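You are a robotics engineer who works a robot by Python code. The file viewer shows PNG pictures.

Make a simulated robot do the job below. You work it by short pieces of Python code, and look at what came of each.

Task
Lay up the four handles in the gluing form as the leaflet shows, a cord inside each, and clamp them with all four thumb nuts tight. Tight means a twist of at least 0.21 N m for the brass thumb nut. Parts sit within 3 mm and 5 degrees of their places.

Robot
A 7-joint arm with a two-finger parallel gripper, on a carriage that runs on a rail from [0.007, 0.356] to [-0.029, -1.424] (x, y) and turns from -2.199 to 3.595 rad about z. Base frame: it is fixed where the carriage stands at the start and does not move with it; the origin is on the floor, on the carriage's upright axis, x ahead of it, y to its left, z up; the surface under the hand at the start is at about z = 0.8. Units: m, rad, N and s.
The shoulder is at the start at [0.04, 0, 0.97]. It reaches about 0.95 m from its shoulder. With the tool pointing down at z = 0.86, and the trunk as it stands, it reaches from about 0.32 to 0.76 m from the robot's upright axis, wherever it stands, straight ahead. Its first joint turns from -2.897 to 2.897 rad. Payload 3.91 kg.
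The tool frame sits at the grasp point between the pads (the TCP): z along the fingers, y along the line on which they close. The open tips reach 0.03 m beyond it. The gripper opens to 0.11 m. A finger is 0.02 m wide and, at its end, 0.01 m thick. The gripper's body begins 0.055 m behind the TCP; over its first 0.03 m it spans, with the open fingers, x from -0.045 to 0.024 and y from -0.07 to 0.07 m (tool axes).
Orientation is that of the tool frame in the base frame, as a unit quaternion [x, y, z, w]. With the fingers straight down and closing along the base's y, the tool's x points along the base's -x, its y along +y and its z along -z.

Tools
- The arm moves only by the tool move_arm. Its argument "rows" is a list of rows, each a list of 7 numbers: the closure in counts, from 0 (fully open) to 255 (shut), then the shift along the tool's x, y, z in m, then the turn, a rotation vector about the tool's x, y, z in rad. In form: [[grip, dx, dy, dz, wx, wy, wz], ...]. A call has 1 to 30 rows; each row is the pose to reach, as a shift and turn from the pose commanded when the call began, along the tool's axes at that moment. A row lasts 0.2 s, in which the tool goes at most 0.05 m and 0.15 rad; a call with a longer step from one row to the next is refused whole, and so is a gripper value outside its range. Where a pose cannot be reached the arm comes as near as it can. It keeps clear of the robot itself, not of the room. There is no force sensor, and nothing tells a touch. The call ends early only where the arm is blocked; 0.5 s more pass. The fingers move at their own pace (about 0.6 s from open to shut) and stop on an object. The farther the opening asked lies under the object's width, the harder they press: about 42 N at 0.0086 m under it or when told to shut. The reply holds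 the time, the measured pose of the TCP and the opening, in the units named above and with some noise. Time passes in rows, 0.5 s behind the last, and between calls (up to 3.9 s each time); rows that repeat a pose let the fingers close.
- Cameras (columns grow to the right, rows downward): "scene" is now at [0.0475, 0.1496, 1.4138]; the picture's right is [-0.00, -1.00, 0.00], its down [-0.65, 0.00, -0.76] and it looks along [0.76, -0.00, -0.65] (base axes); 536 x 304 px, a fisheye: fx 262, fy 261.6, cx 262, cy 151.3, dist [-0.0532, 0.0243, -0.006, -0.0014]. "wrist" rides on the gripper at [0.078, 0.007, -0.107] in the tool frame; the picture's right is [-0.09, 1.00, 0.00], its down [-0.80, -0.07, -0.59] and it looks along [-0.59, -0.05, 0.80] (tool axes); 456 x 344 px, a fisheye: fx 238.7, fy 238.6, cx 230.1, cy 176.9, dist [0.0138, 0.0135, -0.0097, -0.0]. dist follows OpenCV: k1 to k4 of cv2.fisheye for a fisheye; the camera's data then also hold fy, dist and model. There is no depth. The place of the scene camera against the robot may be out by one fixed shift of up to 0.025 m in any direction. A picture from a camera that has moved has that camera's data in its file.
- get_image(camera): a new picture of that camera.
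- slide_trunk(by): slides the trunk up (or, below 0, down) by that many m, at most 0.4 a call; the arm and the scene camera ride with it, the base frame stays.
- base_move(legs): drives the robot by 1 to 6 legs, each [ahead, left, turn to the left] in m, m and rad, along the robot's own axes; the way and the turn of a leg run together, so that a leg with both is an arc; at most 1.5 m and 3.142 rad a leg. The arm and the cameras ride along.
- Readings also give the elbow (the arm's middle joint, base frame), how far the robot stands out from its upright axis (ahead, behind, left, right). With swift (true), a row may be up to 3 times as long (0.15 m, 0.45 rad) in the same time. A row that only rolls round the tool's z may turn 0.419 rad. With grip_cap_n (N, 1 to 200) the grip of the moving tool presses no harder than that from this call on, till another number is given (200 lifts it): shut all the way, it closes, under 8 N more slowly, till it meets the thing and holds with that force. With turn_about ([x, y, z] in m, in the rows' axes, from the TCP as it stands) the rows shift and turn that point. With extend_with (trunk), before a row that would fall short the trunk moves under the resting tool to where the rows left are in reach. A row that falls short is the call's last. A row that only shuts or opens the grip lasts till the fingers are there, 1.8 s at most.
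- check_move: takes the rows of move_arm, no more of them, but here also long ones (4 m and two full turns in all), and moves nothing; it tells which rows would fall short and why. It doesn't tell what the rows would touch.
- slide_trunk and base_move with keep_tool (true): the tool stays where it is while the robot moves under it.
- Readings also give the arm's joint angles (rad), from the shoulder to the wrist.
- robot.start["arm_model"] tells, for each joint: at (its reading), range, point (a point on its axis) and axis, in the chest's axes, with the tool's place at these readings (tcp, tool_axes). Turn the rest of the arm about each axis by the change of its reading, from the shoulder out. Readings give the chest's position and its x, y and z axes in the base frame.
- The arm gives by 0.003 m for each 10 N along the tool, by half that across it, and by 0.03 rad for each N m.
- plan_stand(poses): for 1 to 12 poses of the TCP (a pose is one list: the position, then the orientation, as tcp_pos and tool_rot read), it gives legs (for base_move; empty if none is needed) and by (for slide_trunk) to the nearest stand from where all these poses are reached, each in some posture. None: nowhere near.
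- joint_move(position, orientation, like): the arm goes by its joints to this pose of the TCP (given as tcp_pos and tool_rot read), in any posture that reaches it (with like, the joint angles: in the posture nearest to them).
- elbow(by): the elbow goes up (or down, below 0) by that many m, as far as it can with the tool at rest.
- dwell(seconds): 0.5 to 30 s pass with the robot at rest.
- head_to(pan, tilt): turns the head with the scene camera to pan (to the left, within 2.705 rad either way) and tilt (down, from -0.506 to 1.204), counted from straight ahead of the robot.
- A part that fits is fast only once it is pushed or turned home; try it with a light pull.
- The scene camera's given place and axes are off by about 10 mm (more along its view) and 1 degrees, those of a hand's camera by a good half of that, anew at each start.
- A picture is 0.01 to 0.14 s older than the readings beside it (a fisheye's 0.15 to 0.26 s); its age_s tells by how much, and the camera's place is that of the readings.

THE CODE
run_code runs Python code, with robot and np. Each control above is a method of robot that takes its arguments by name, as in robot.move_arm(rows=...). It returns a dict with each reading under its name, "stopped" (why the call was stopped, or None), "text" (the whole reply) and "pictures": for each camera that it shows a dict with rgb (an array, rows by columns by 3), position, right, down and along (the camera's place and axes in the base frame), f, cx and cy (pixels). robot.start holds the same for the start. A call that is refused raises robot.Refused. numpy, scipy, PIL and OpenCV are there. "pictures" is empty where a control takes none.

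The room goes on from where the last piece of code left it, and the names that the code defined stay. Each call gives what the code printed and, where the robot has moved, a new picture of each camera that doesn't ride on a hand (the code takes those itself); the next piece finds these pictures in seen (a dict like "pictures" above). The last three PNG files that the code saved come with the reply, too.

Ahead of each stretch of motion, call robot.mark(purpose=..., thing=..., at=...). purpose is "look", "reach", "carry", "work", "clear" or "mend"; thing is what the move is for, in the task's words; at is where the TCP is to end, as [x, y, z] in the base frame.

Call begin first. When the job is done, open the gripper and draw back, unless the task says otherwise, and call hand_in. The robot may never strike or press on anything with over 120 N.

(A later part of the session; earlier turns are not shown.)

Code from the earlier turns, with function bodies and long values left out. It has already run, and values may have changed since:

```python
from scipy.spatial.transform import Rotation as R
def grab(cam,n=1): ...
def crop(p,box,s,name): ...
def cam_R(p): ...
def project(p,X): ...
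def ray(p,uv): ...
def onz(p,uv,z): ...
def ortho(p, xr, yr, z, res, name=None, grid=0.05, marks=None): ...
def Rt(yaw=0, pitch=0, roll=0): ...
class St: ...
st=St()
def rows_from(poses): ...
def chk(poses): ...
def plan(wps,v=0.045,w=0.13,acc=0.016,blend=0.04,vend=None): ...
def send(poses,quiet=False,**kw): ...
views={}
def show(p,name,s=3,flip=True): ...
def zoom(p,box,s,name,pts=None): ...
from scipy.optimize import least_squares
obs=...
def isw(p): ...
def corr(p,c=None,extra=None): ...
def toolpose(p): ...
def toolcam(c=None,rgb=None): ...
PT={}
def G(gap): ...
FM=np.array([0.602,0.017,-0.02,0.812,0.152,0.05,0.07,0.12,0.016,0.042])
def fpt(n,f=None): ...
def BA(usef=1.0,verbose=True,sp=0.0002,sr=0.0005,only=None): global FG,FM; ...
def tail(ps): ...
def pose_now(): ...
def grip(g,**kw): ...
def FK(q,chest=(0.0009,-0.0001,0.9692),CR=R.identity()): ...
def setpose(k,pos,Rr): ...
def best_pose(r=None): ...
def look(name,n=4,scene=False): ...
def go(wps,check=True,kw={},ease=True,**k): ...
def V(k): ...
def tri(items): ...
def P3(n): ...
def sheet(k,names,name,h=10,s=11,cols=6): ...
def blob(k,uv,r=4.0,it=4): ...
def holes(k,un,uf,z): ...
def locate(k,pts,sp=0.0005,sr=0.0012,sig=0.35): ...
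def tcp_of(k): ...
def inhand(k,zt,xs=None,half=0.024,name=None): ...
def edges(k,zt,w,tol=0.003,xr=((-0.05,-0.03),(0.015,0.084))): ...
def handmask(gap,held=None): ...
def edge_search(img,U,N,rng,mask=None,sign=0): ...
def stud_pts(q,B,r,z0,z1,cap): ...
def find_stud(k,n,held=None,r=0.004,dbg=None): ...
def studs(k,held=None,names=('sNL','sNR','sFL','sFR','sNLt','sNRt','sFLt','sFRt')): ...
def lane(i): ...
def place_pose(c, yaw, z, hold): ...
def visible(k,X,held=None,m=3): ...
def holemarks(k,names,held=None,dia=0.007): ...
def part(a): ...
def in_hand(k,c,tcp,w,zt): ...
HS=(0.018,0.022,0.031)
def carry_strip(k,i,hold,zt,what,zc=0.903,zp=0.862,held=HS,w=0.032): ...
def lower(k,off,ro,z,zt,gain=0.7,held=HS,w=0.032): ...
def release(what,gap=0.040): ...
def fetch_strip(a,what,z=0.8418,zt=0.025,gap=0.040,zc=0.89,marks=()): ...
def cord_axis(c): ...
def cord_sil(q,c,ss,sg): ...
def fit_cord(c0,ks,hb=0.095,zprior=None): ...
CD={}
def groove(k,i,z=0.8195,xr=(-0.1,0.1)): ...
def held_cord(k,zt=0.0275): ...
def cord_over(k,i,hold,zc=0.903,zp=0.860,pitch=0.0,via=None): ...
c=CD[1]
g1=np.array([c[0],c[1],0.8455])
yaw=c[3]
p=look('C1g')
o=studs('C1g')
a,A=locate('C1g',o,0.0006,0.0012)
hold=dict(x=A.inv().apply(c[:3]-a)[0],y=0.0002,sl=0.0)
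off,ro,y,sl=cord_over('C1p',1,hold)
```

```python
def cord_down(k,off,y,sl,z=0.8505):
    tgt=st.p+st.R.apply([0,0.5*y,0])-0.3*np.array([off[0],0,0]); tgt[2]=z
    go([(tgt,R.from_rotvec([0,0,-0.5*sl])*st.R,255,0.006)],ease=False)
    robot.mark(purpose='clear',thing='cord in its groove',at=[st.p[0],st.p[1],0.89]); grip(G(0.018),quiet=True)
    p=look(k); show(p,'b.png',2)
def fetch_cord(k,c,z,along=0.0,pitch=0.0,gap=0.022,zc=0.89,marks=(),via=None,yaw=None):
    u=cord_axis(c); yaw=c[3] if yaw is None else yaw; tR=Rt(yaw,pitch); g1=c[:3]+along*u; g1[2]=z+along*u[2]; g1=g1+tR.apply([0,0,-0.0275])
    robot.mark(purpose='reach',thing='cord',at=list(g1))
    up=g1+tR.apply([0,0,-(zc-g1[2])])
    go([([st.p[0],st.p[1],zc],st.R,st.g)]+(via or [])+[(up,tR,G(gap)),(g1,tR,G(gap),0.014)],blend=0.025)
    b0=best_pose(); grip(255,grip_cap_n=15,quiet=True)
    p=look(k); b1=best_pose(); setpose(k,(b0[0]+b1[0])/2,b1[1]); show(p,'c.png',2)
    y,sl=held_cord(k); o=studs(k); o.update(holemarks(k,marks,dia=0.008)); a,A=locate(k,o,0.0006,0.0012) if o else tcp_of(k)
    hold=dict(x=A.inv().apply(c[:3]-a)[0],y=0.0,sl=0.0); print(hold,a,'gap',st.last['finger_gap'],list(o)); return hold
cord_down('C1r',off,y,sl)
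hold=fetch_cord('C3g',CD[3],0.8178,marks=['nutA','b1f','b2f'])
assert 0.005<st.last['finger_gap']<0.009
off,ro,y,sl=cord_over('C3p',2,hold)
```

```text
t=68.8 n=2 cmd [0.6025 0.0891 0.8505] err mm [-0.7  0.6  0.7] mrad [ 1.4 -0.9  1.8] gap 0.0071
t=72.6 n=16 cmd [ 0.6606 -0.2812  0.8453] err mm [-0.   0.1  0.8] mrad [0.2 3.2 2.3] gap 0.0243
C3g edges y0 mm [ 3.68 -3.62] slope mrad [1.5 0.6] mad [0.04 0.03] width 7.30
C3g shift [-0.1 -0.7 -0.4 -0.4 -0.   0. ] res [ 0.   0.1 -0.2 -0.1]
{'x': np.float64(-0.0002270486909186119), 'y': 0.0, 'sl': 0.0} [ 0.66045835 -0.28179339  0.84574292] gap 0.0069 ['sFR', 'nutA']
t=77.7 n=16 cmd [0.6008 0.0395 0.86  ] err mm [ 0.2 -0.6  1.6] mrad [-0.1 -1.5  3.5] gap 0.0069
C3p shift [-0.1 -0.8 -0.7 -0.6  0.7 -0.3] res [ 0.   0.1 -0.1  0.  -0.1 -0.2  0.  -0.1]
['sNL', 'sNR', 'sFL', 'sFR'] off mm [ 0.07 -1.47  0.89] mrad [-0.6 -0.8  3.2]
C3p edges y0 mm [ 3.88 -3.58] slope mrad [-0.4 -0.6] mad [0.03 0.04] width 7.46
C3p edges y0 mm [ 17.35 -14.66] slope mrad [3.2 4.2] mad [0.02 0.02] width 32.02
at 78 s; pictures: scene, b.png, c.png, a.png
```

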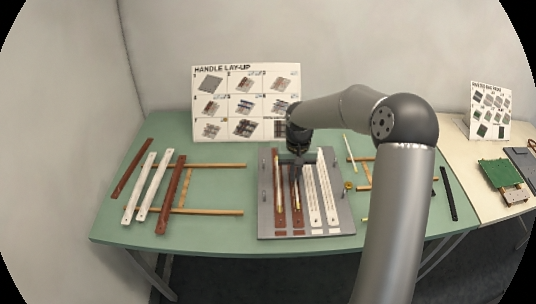

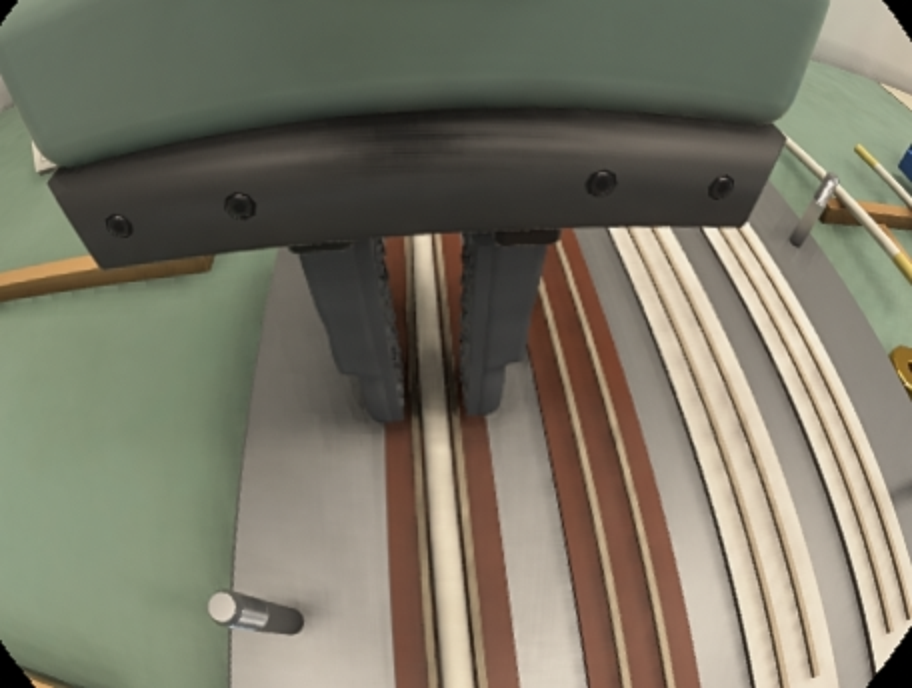

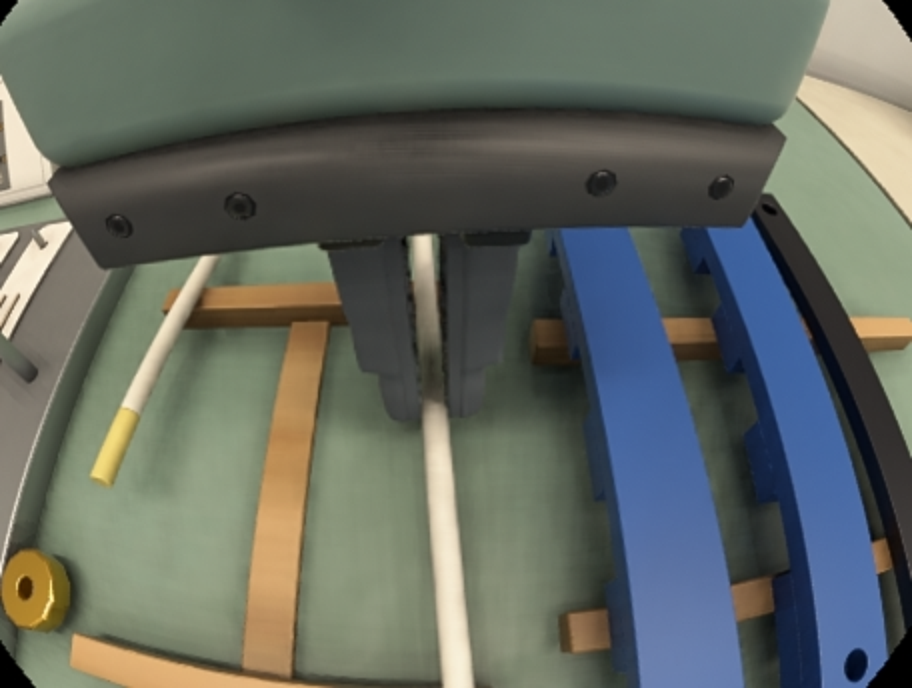

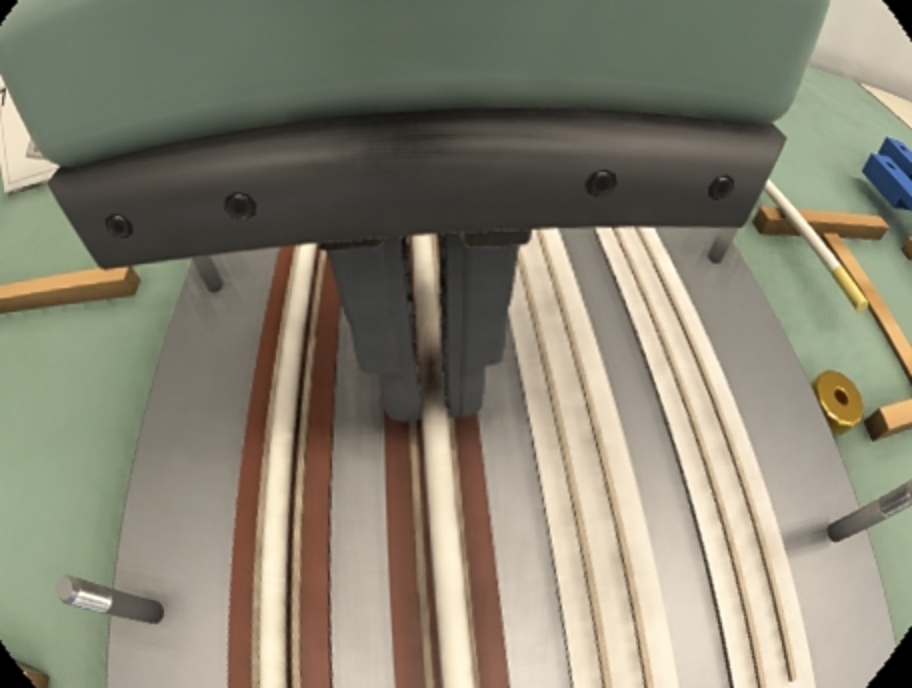

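```python
cord_down('C3r',off,y,sl)
hold=fetch_cord('C2g',CD[2],0.8153,along=-0.01,marks=['b1f','b2f'])
assert 0.005<st.last['finger_gap']<0.009
a,A=tcp_of('C2g'); cc=CD[2][:3].copy(); cc[2]=0.816; hc=A.inv().apply(cc-a); print(hc)
def cord_over2(k,i,hc,pitch,zc=0.905,zcord=0.832,via=None,yaw=None):
    tR=Rt(FM[2] if yaw is None else yaw,pitch); L=lane(i); tp=np.array([L[0],L[1],zcord])-tR.apply([hc[0],0,hc[2]])
    robot.mark(purpose='carry',thing='cord to lane %d'%i,at=[tp[0],tp[1],0.851])
    go([([st.p[0],st.p[1],zc],st.R,255)]+(via or [])+[([tp[0],tp[1],zc],tR,255),(tp,tR,255,0.014)],blend=0.025,v=0.04)
    p=look(k,scene=True); o=studs(k,(0.005,0.015,0.037)); a,A=locate(k,o,0.0008,0.0015); off=a-tp; ro=(A*tR.inv()).as_rotvec()
    print(list(o),'off mm',np.round(off*1000,2),'mrad',np.round(ro*1000,1)); held_cord(k); show(p,'a.png',2)
    cw=a+A.apply([hc[0],0,hc[2]]); print('cord middle',cw,'lane',L,'strip edges',groove(k,i,0.8178,(-0.085,-0.02))); return off,ro
off,ro=cord_over2('C2p',3,hc,0.09)
```

```text
t=78.5 n=2 cmd [0.6008 0.0402 0.8505] err mm [-0.   0.2  0.6] mrad [-0.2 -2.   5.3] gap 0.0069
t=82.0 n=14 cmd [ 0.7318 -0.186   0.8437] err mm [0.8 0.6 1.1] mrad [ 1.6  2.1 -2.2] gap 0.0219
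C2g edges y0 mm [ 3.87 -3.61] slope mrad [-0.2 -1.5] mad [0.03 0.03] width 7.48
C2g shift [ 0.1 -1.  -0.4 -0.5 -0.3 -0.5] res [ 0.9  0.3 -0.8 -0.1  0.  -0.  -0.3  0.1]
{'x': np.float64(-0.00911524416767086), 'y': 0.0, 'sl': 0.0} [ 0.73261499 -0.18652082  0.84453915] gap 0.0072 ['sFR', 'sFRt', 'b1f', 'b2f']
[-0.00911707  0.00047965  0.02852385]
t=86.5 n=14 cmd [ 0.5884 -0.0103  0.8596] err mm [ 0.1  0.1 -0.2] mrad [ 0.1  2.  -3.8] gap 0.0072
C2p shift [ 0.   0.2  0.8  0.1 -0.7 -0.3] res [-0.   0.1 -0.1 -0.  -0.   0.1  0.2  0.2 -0.  -0.2]
['sNL', 'sNR', 'sFL', 'sFR', 'sNRt'] off mm [0.17 0.31 0.65] mrad [ 0.3  1.3 -4.2]
C2p edges y0 mm [ 3.86 -3.61] slope mrad [-2.1 -3.5] mad [0.05 0.04] width 7.47
cord middle [ 0.6001783  -0.01029566  0.83263976] lane [ 0.60004527 -0.01056338  0.81541678] strip edges [[-0.33, 0.07], [-1.63, 0.01]]
at 87 s; pictures: scene, b.png, c.png, a.png
```

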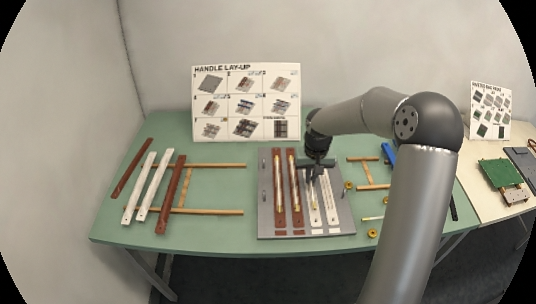

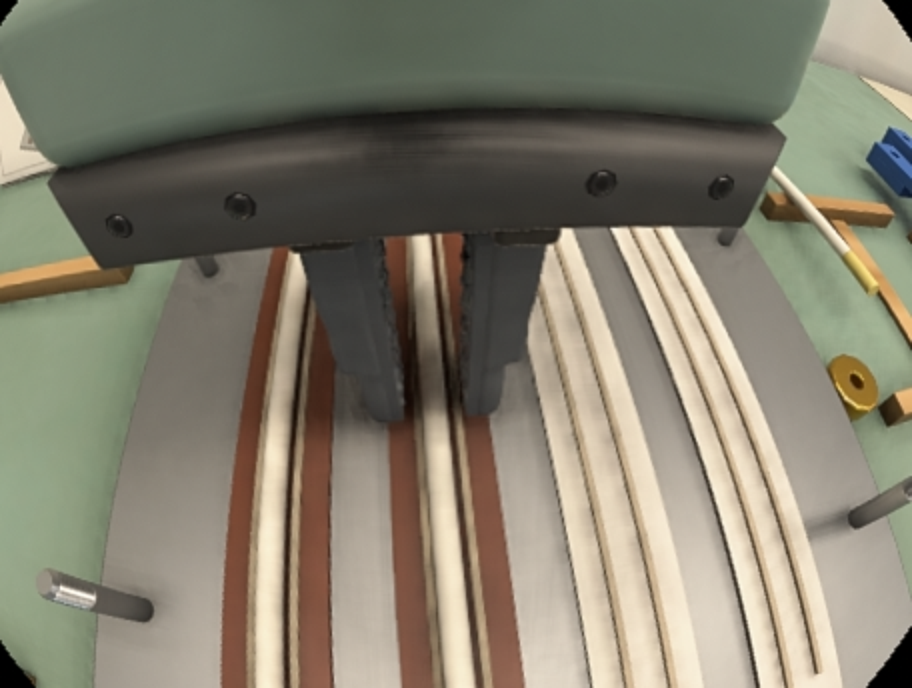

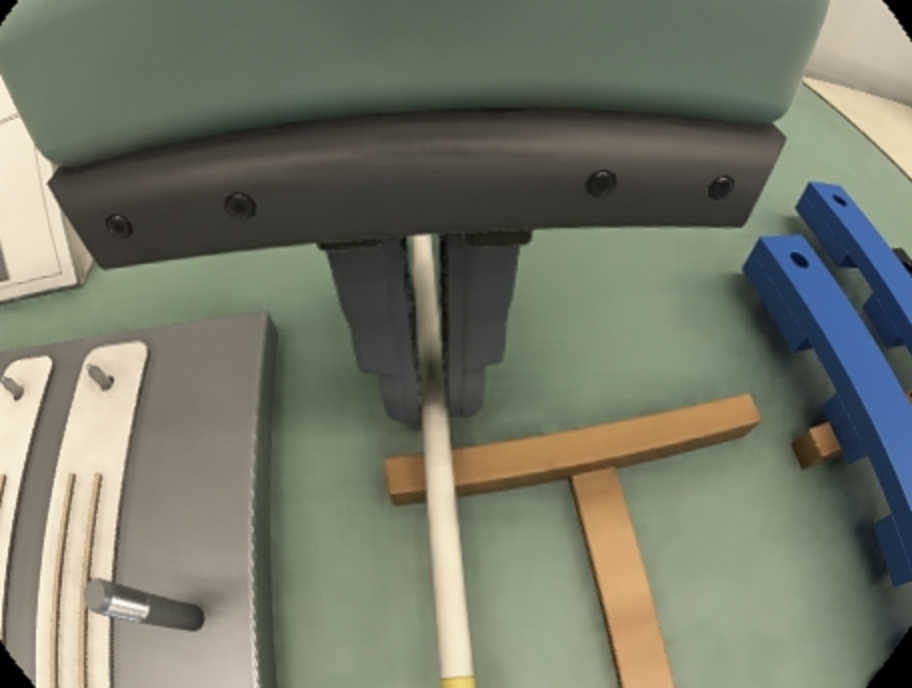

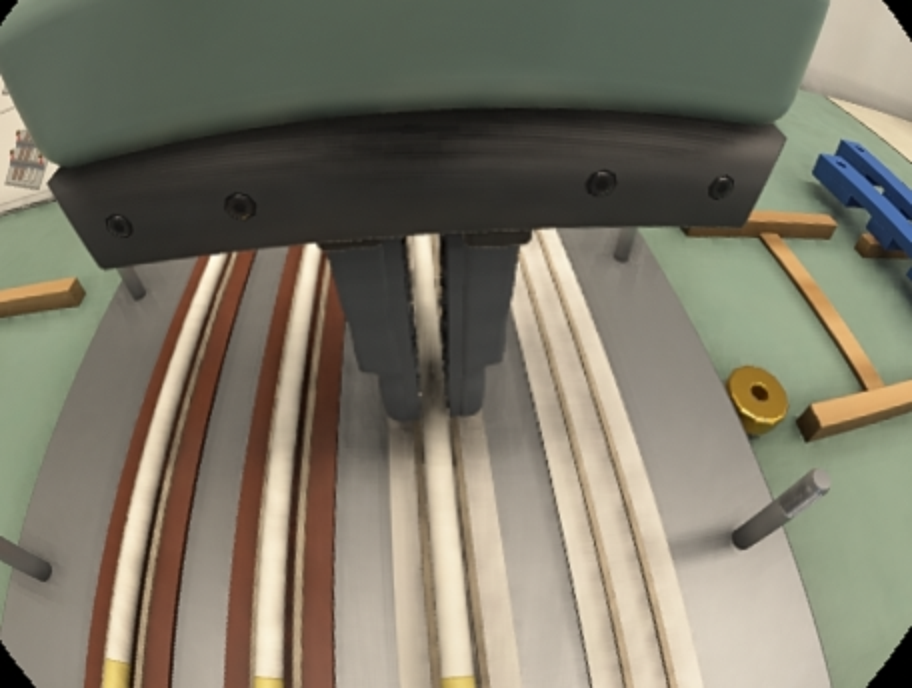

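```python
cord_down('C2r',off,-0.0003,-0.004,z=st.p[2]-0.0092)
hold=fetch_cord('C4g',CD[4],0.8178,along=-0.028,zc=0.9,marks=['nutA','nutB','nutD','b1n'])
assert 0.005<st.last['finger_gap']<0.009
def yellow(k,zt):
    im,xs,ys=inhand(k,zt-0.0035,half=0.0012); yb=(im[...,2].astype(float)-im[...,1]).mean(1); g=np.convolve(yb,np.r_[np.ones(5),-np.ones(5)]/5,'same'); m=(xs>0.02)&(xs<0.083)
    j=np.argmin(g[m]); return xs[m][j],g[m][j]
print('yellow at',yellow('C4g',0.028),yellow('C2p',0.02))
xb=yellow('C4g',0.028)[0]; hc=np.array([xb-0.0947,0,0.028]); print(hc,hold)
assert abs(hc[0]-hold['x'])<0.003
hc[0]=(hc[0]*2+hold['x'])/3
off,ro=cord_over2('C4p',4,hc,0.0)
```

```text
t=87.2 n=2 cmd [ 0.5883 -0.0105  0.8504] err mm [ 0.3 -0.6  0.8] mrad [-0.1  3.3 -5.1] gap 0.0072
t=91.9 n=20 cmd [ 0.4389 -0.2365  0.8453] err mm [-0.1  1.1  0.6] mrad [ 4.3  4.6 -3.4] gap 0.0236
C4g edges y0 mm [ 4.04 -3.68] slope mrad [-9.1 -2.1] mad [0.04 0.03] width 7.72
C4g shift [ 0.1 -1.2 -1.  -0.2 -0.1 -0.6] res [-0.5  0.1  0.3 -0.1]
{'x': np.float64(-0.02779419555156797), 'y': 0.0, 'sl': 0.0} [ 0.43875467 -0.2367916   0.84495283] gap 0.0069 ['nutB', 'nutD']
yellow at (np.float64(0.06559999999999927), np.float64(-28.338461538461537)) (np.float64(0.024399999999999526), np.float64(-1.323076923076922))
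[-0.0291  0.      0.028 ] {'x': np.float64(-0.02779419555156797), 'y': 0.0, 'sl': 0.0}
t=97.5 n=20 cmd [ 0.5704 -0.06    0.86  ] err mm [0.5 0.5 0.4] mrad [ 5.   0.4 -3.6] gap 0.0069
C4p shift [ 0.9  0.   0.2  0.4 -1.  -0.7] res [ 0.2  0.3 -0.1  0.2 -0.1 -0.2]
['sNR', 'sFL', 'sNRt'] off mm [1.41 0.58 0.61] mrad [ 5.4 -0.6 -4.3]
C4p edges y0 mm [ 3.65 -3.66] slope mrad [-2.9 -0.3] mad [0.09 0.05] width 7.31
cord middle [ 0.60049255 -0.05999599  0.83262211] lane [ 0.59906774 -0.06060563  0.81541678] strip edges [[5.59, -0.56], [-4.06, -1.02]]
at 98 s; pictures: scene, b.png, c.png, a.png
```

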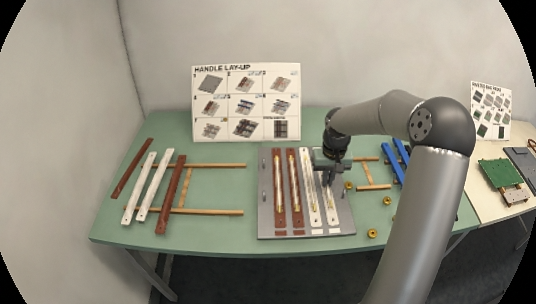

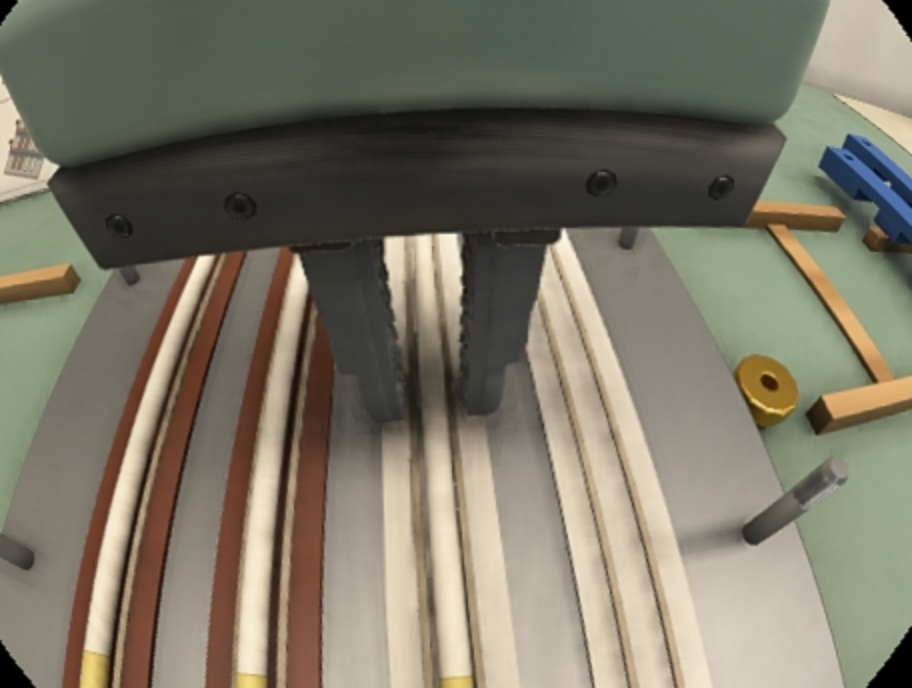

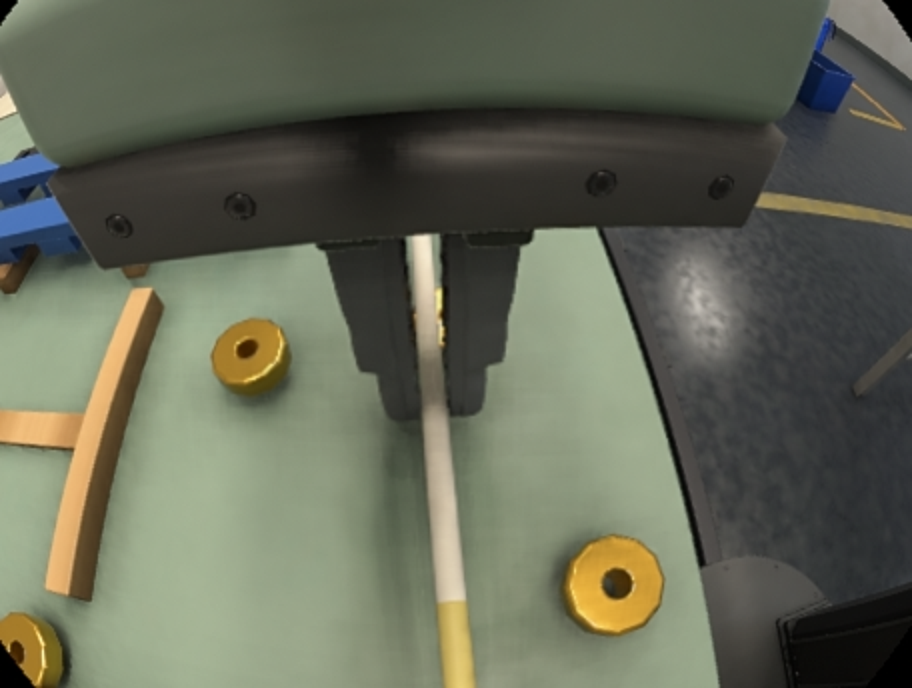

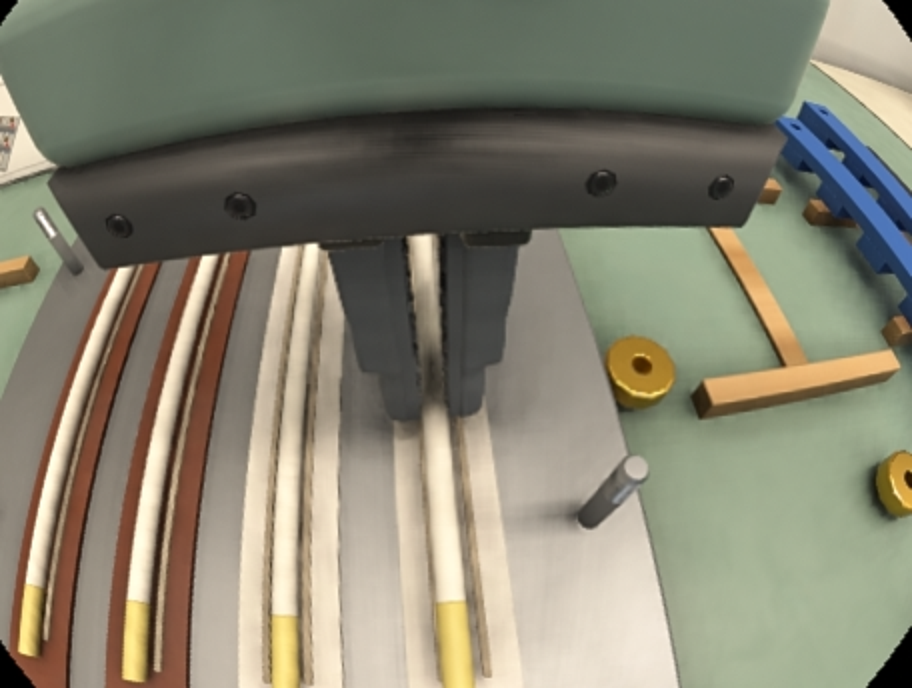

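```python
cord_down('C4r',off*2,-0.0022,-0.006,z=0.8505)
go([([0.56,-0.03,0.95],Rt(FM[2]),G(0.04))] if False else [(st.p+[0,0,0.04],st.R,st.g),([0.55,0.0,0.98],Rt(0.0),G(0.06))],blend=0.03)
p=look('cords',6,scene=True); show(p,'a.png')
o=studs('cords'); locate('cords',o,0.0006,0.0012); obs['cords']=o
for i in(1,2,3,4):
    L=lane(i); c=fit_cord([L[0],L[1],0.8213,FM[2],0],['cords'],zprior=0.8218); print(i,np.round((c[:2]-L[:2])*1000,1),round((c[3]-FM[2])*1000,1))
ortho(V('cords'),(0.42,0.80),(-0.15,0.17),0.821,0.0003,'c.png',marks=[lane(i)+[s*0.12,-s*0.0024,0] for i in(1,2,3,4) for s in(1,-1)])
```

```text
t=98.4 n=2 cmd [ 0.5695 -0.0611  0.8505] err mm [-0.2 -0.6  0.9] mrad [-2.5  2.3 -1. ] gap 0.0069
t=100.9 n=8 cmd [0.55 0.   0.98] err mm [-0.1 -0.2  0.5] mrad [-3.5  4.6 -3.4] gap 0.0595
cords shift [ 0.9  0.5 -1.2  0.6 -0.6 -0.2] res [ 0.1  0.2  0.3  0.3 -0.4  0.   0.1 -0.4]
cord [ 0.6007  0.0895  0.8218 -0.0177  0.      0.0034  0.095 ] n 26 marks 1 mad px 0.08
1 [-1.3 -0.1] 1.8
cord [ 0.6002  0.041   0.8218 -0.0193 -0.0001  0.0048  0.094 ] n 52 marks 2 mad px 0.14
2 [-0.8  1.6] 0.2
cord [ 0.5995 -0.0116  0.8218 -0.0206 -0.0001  0.003   0.0945] n 53 marks 2 mad px 0.25
3 [-0.5 -1. ] -1.1
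cord [ 0.5978 -0.0627  0.8218 -0.0177 -0.      0.0029  0.0942] n 36 marks 2 mad px 0.13
4 [-1.3 -2.1] 1.8
at 101 s; pictures: scene, b.png, a.png, c.png
```

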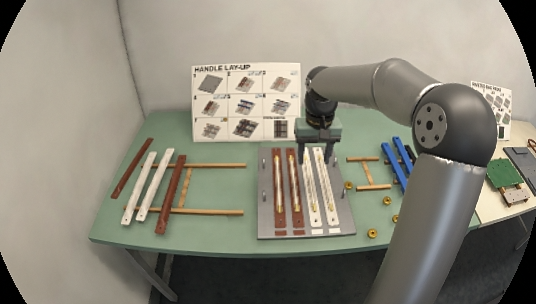

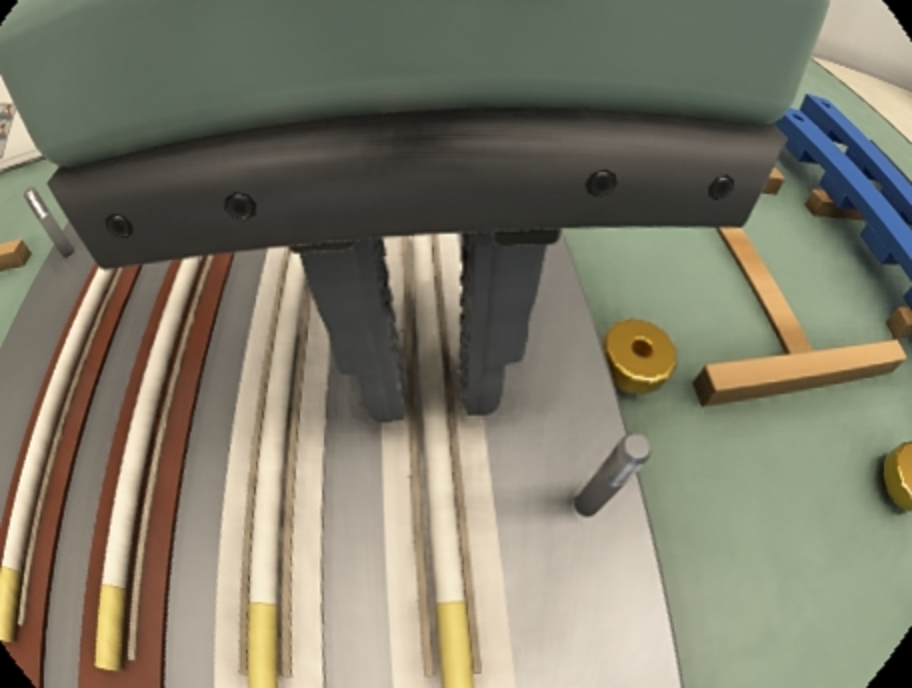

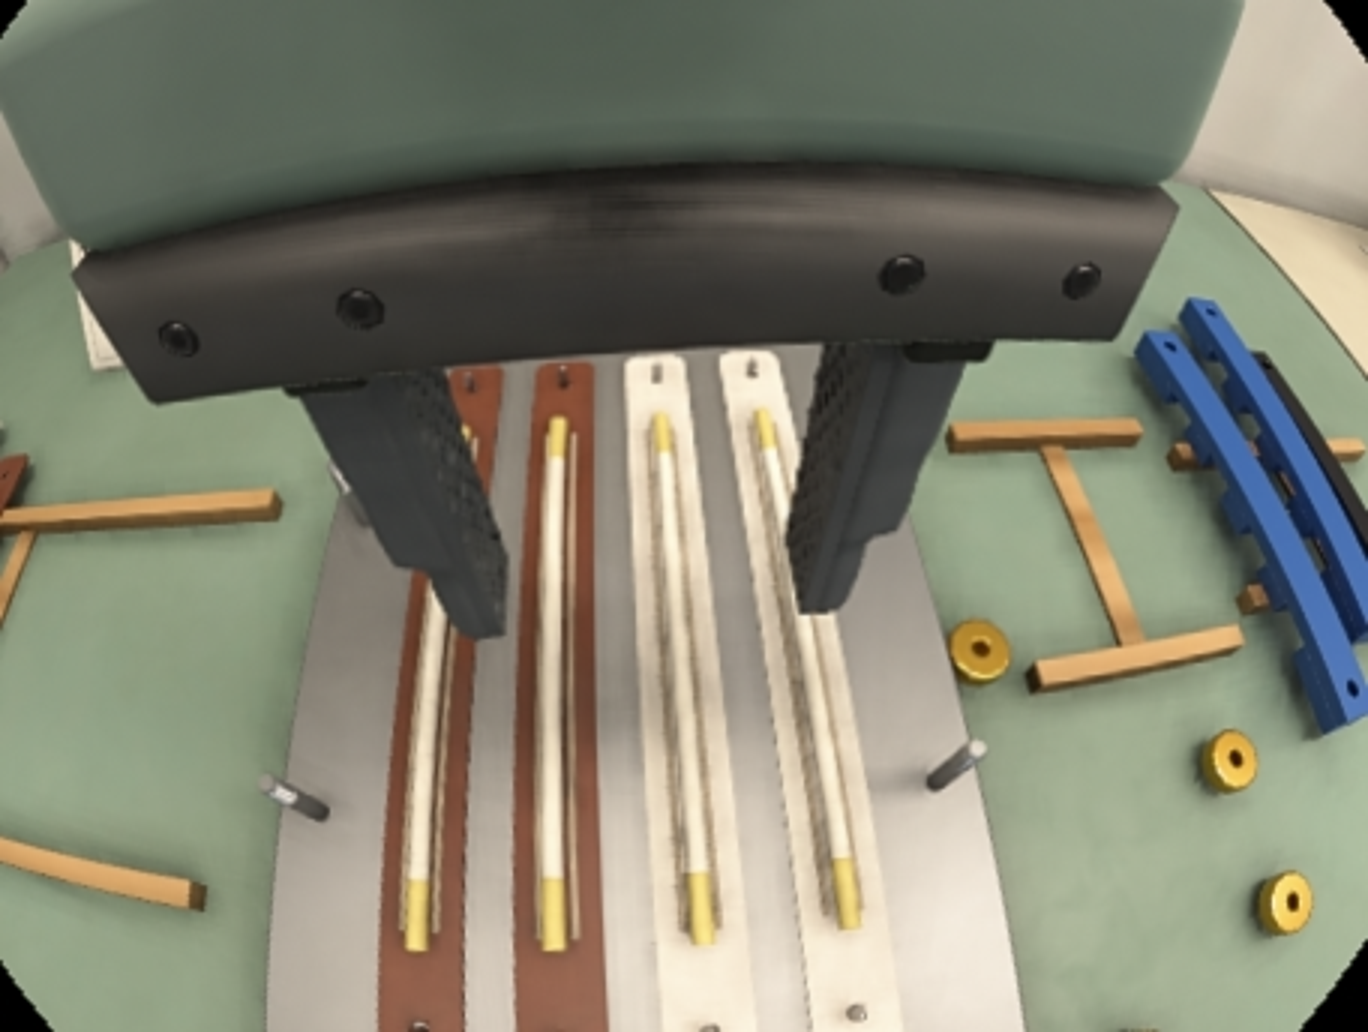

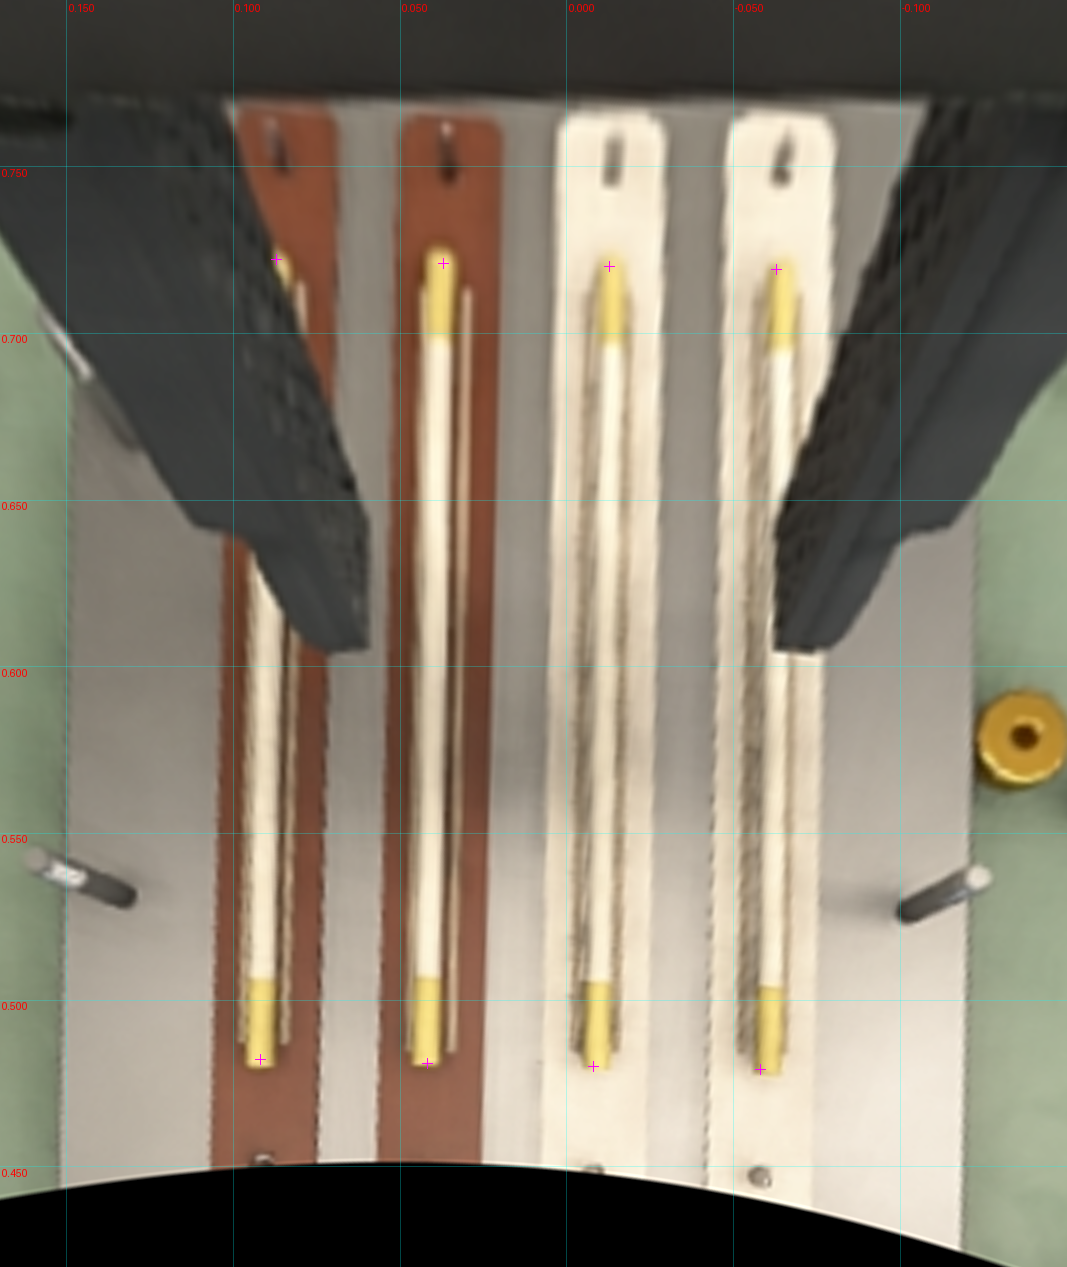

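```python
def base(legs):
    b0=np.array(st.last['robot x, y, heading']); r=robot.base_move(legs=legs); b1=np.array(r['robot x, y, heading'])
    Rz=R.from_rotvec([0,0,b1[2]-b0[2]]); st.p=Rz.apply(st.p-np.r_[b0[:2],0])+np.r_[b1[:2],0]; st.R=Rz*st.R; st.last=r
    print(r['text']); tp,tr=best_pose(); print('cmd',st.p,'err',np.round((tp-st.p)*1000,1),np.round((tr*st.R.inv()).as_rotvec()*1000,1)); return r
robot.mark(purpose='reach',thing='brown upper strip',at=[0.578,0.432,0.843])
r=base([[0.0055,0.32,0]])
p=look('left0',6,scene=True); show(p,'a.png'); crop(views['left0_s'],(130,100,400,260),5,'b.png')
```

```text
clock: 103.2
tcp_pos: [0.5576, 0.3293, 0.9796]
tool_rot: [-0.004, 1.0, -0.002, -0.002]
finger_gap: 0.0595
joint angles: [0.443, 0.421, 0.581, 1.662, -0.253, 1.14, 0.209]
elbow: [0.2197, 0.2639, 1.3051]
trunk travel left (down, up): [-0.415, 0.175]
robot x, y, heading: [0.0013, 0.3237, 0.011]
stands out: [0.6, 0.209, 0.246, 1.96]
chest position: [0.0067, 0.3231, 0.9694]
chest axes: [[0.9999, 0.012, -0.0001], [-0.012, 0.9999, -0.0001], [0.0001, 0.0001, 1.0]]
head pan, tilt: [-0.003, 0.71]
cmd [0.54893093 0.33246744 0.98      ] err [ 8.6 -2.9 -0.4] [-3.8  3.7 -5.5]
at 103 s; pictures: scene, a.png, b.png
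```

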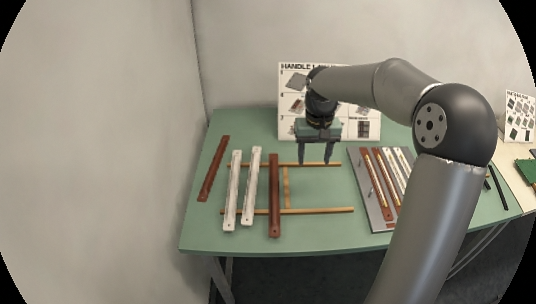

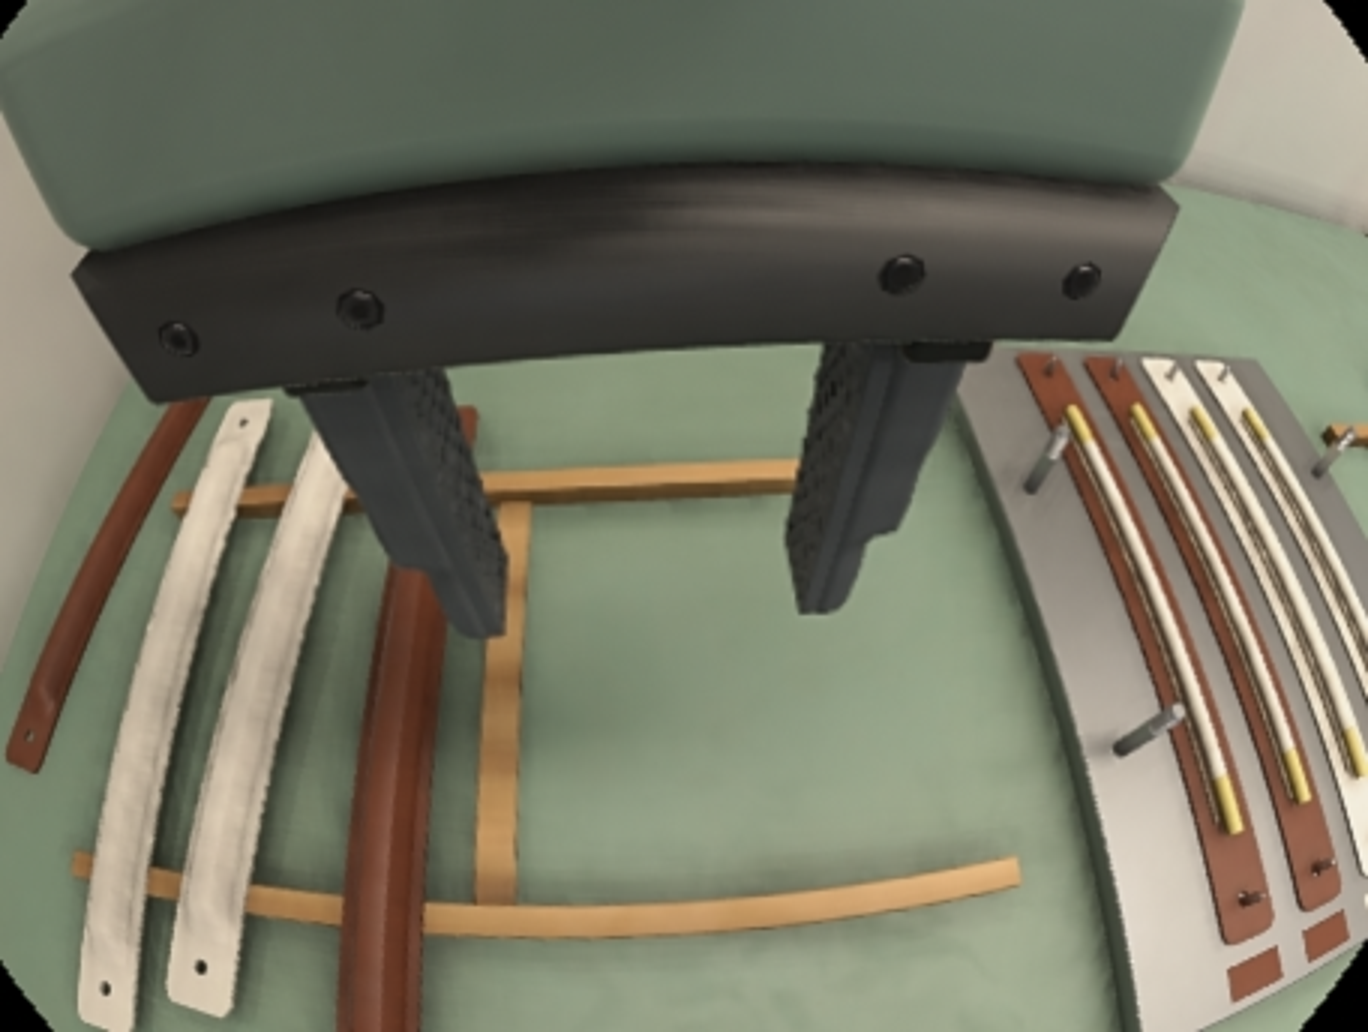

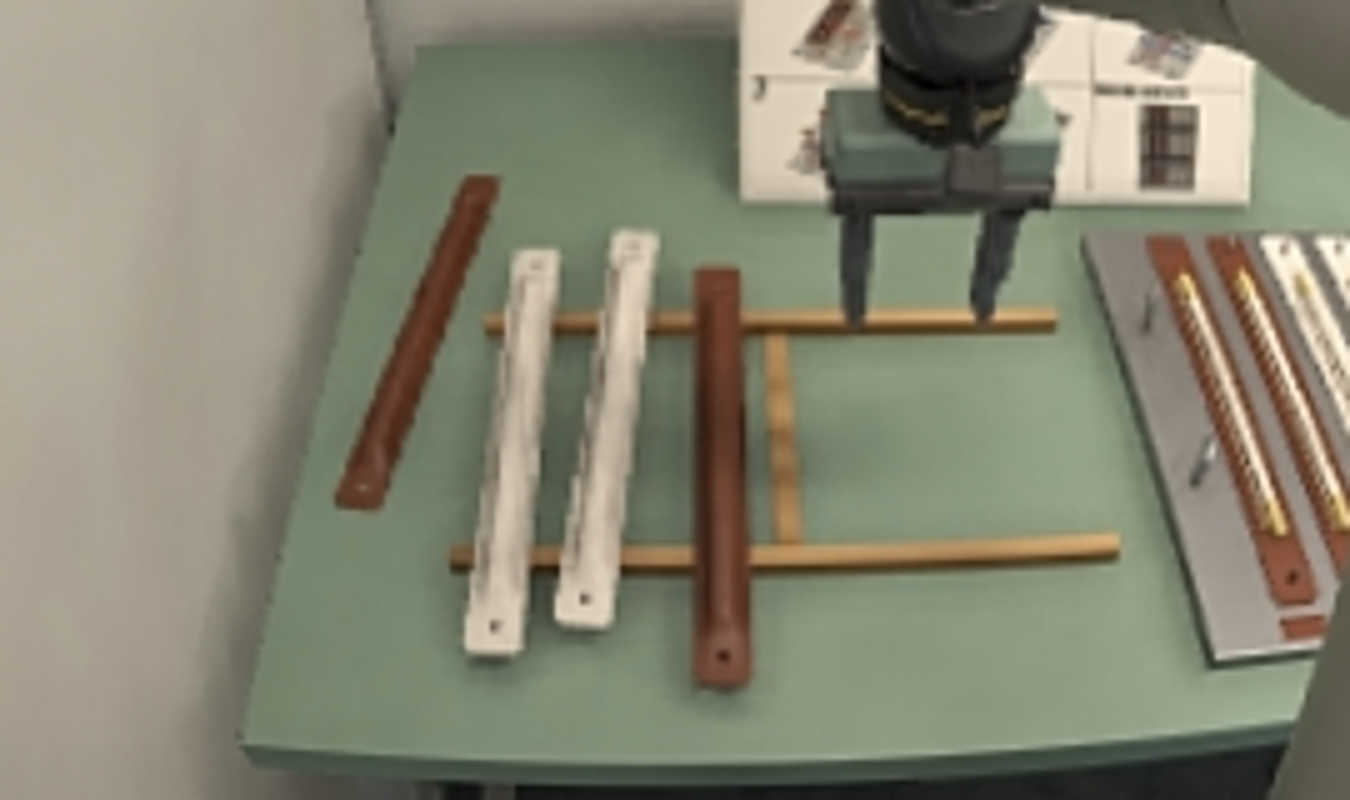

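```python
Rz=R.from_rotvec([0,0,0.012]); st.p=Rz.apply(np.array([0.55,0,0.98])-[0.0009,-0.0001,0])+[0.0067,0.3231,0]; st.R=Rz*Rt(0.0); print(st.p)
def chest(r):
    ax=np.array(r['chest axes']); return np.r_[r['chest position'][:2],0],np.arctan2(ax[0,1]-ax[1,0],ax[0,0]+ax[1,1])
def base(legs):
    c0,h0=chest(st.last); r=robot.base_move(legs=legs); c1,h1=chest(r)
    Rz=R.from_rotvec([0,0,h1-h0]); st.p=Rz.apply(st.p-c0)+c1; st.R=Rz*st.R; st.last=r
    print(r['text']); tp,tr=best_pose(); print('cmd',st.p,'err',np.round((tp-st.p)*1000,1),np.round((tr*st.R.inv()).as_rotvec()*1000,1)); return r
k='left0'; o=studs(k); print(o); print({n:np.round(np.array(u)-project(V(k),fpt(n)),1).tolist() for n,u in o.items()})
PT['U3n']=onz(V(k),(420.3,14.0),0.8168); PT['U3f']=onz(V(k),(374.3,202.3),0.8168); PT['U4n']=onz(V(k),(445.3,98),0.805)
sheet(k,['U2n','U3n','U3f','U4n','sNL','sNLt','sFL','sFLt','N1t','F1t','F2t','F3t'],'a.png')
print(holemarks(k,['U2n','U3n','U3f','U4n']),PT['U3n'],PT['U3f'],PT['U4n'])
# left wall: the corner line seen from both stands
qa=V('s0'); qb=corr(views['left0_s'])
print('scene cam',qb['position'])
def plane(q,u1,u2): n=np.cross(ray(q,u1),ray(q,u2)); return n/np.linalg.norm(n)
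for z in(1.1,):
    da=ray(qa,(131,70)); db=ray(qb,(200,80)); A=np.array([[da[0],-db[0]],[da[1],-db[1]]]); t=np.linalg.solve(A,(qb['position']-qa['position'])[:2]); print('corner',qa['position']+t[0]*da)
```

```text
[0.55575927 0.32978903 0.98      ]
{'sNL': (82.01, 93.81), 'sFL': (112.16, 180.59), 'sFR': (16.94, 185.5), 'sNLt': (63.05, 106.35), 'sFLt': (99.22, 202.97)}
{'sNL': [-0.5, 0.5], 'sFL': [-0.6, -0.0], 'sFR': [-0.2, 0.3], 'sNLt': [-0.4, 0.6], 'sFLt': [-2.3, 3.4]}
{'U2n': (388.39, 20.99), 'U3n': (420.09, 13.83), 'U4n': (445.68, 98.09)} [0.44948304 0.56406755 0.8168    ] [0.75147663 0.55792424 0.8168    ] [0.56146548 0.65429315 0.805     ]
scene cam [0.05227482 0.46503011 1.42902664]
corner [1.12312582 0.74453217 1.0284161 ]
at 103 s; pictures: a.png
```

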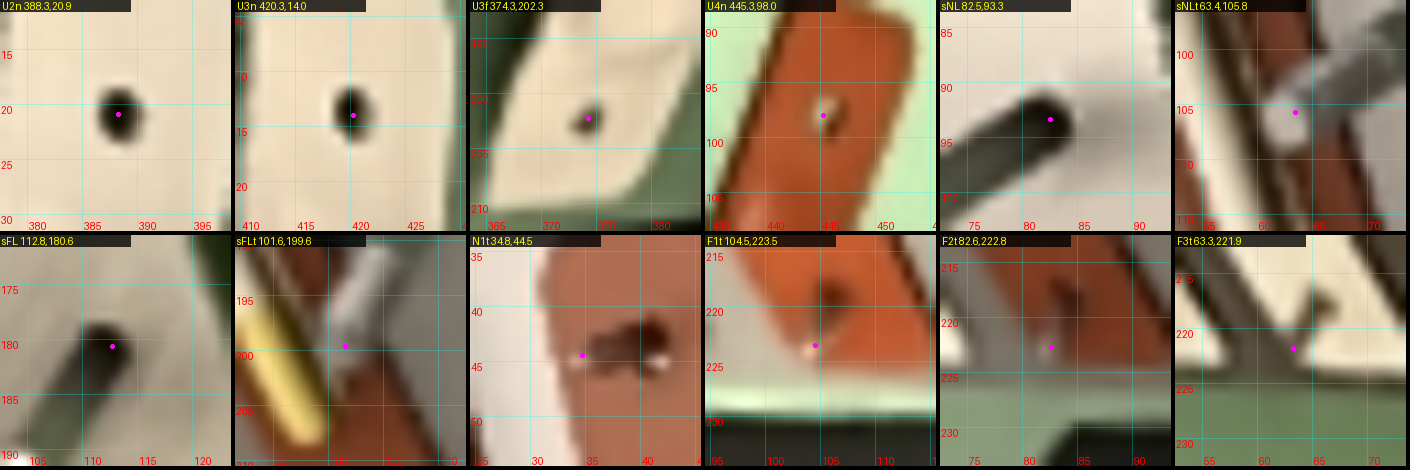

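```python
obs['left0']={n:u for n,u in studs('left0').items() if n!='sFLt'}; obs['left0'].update(U2n=(388.4,21.0),U3n=(420.1,13.85),U3f=(374.1,202.4),U4n=(445.6,98.1),N1t=(34.1,44.7),F1t=(104.0,223.9))
go([([0.523,0.435,0.99],Rt(-0.02),G(0.05))])
k='U1h'; p=look(k,6); show(p,'a.png')
PT['U1n']=np.array([0.4273,0.4372,0.8168]); PT['U4f']=np.array([0.862,0.622,0.805])
o=studs(k); o.update(holemarks(k,['U1n','U1f','U2n','U2f','U3n','U3f','U4n'])); print(o)
sheet(k,['U1n','U1f','U2n','U2f','U3n','U3f','U4n','U4f','sNL','sNLt','sFL','sFLt'],'b.png')
```

```text
t=105.6 n=7 cmd [0.523 0.435 0.99 ] err mm [ 2.5 -1.1  0.6] mrad [-4.2  2.3  2. ] gap 0.051
{'sNL': (43.23, 129.04), 'sFL': (76.77, 197.35), 'sNLt': (26.28, 142.83), 'U1f': (243.67, 213.21), 'U2n': (301.24, 36.53), 'U3n': (342.28, 21.79), 'U4n': (390.28, 106.74)}
at 106 s; pictures: scene, a.png, b.png
```

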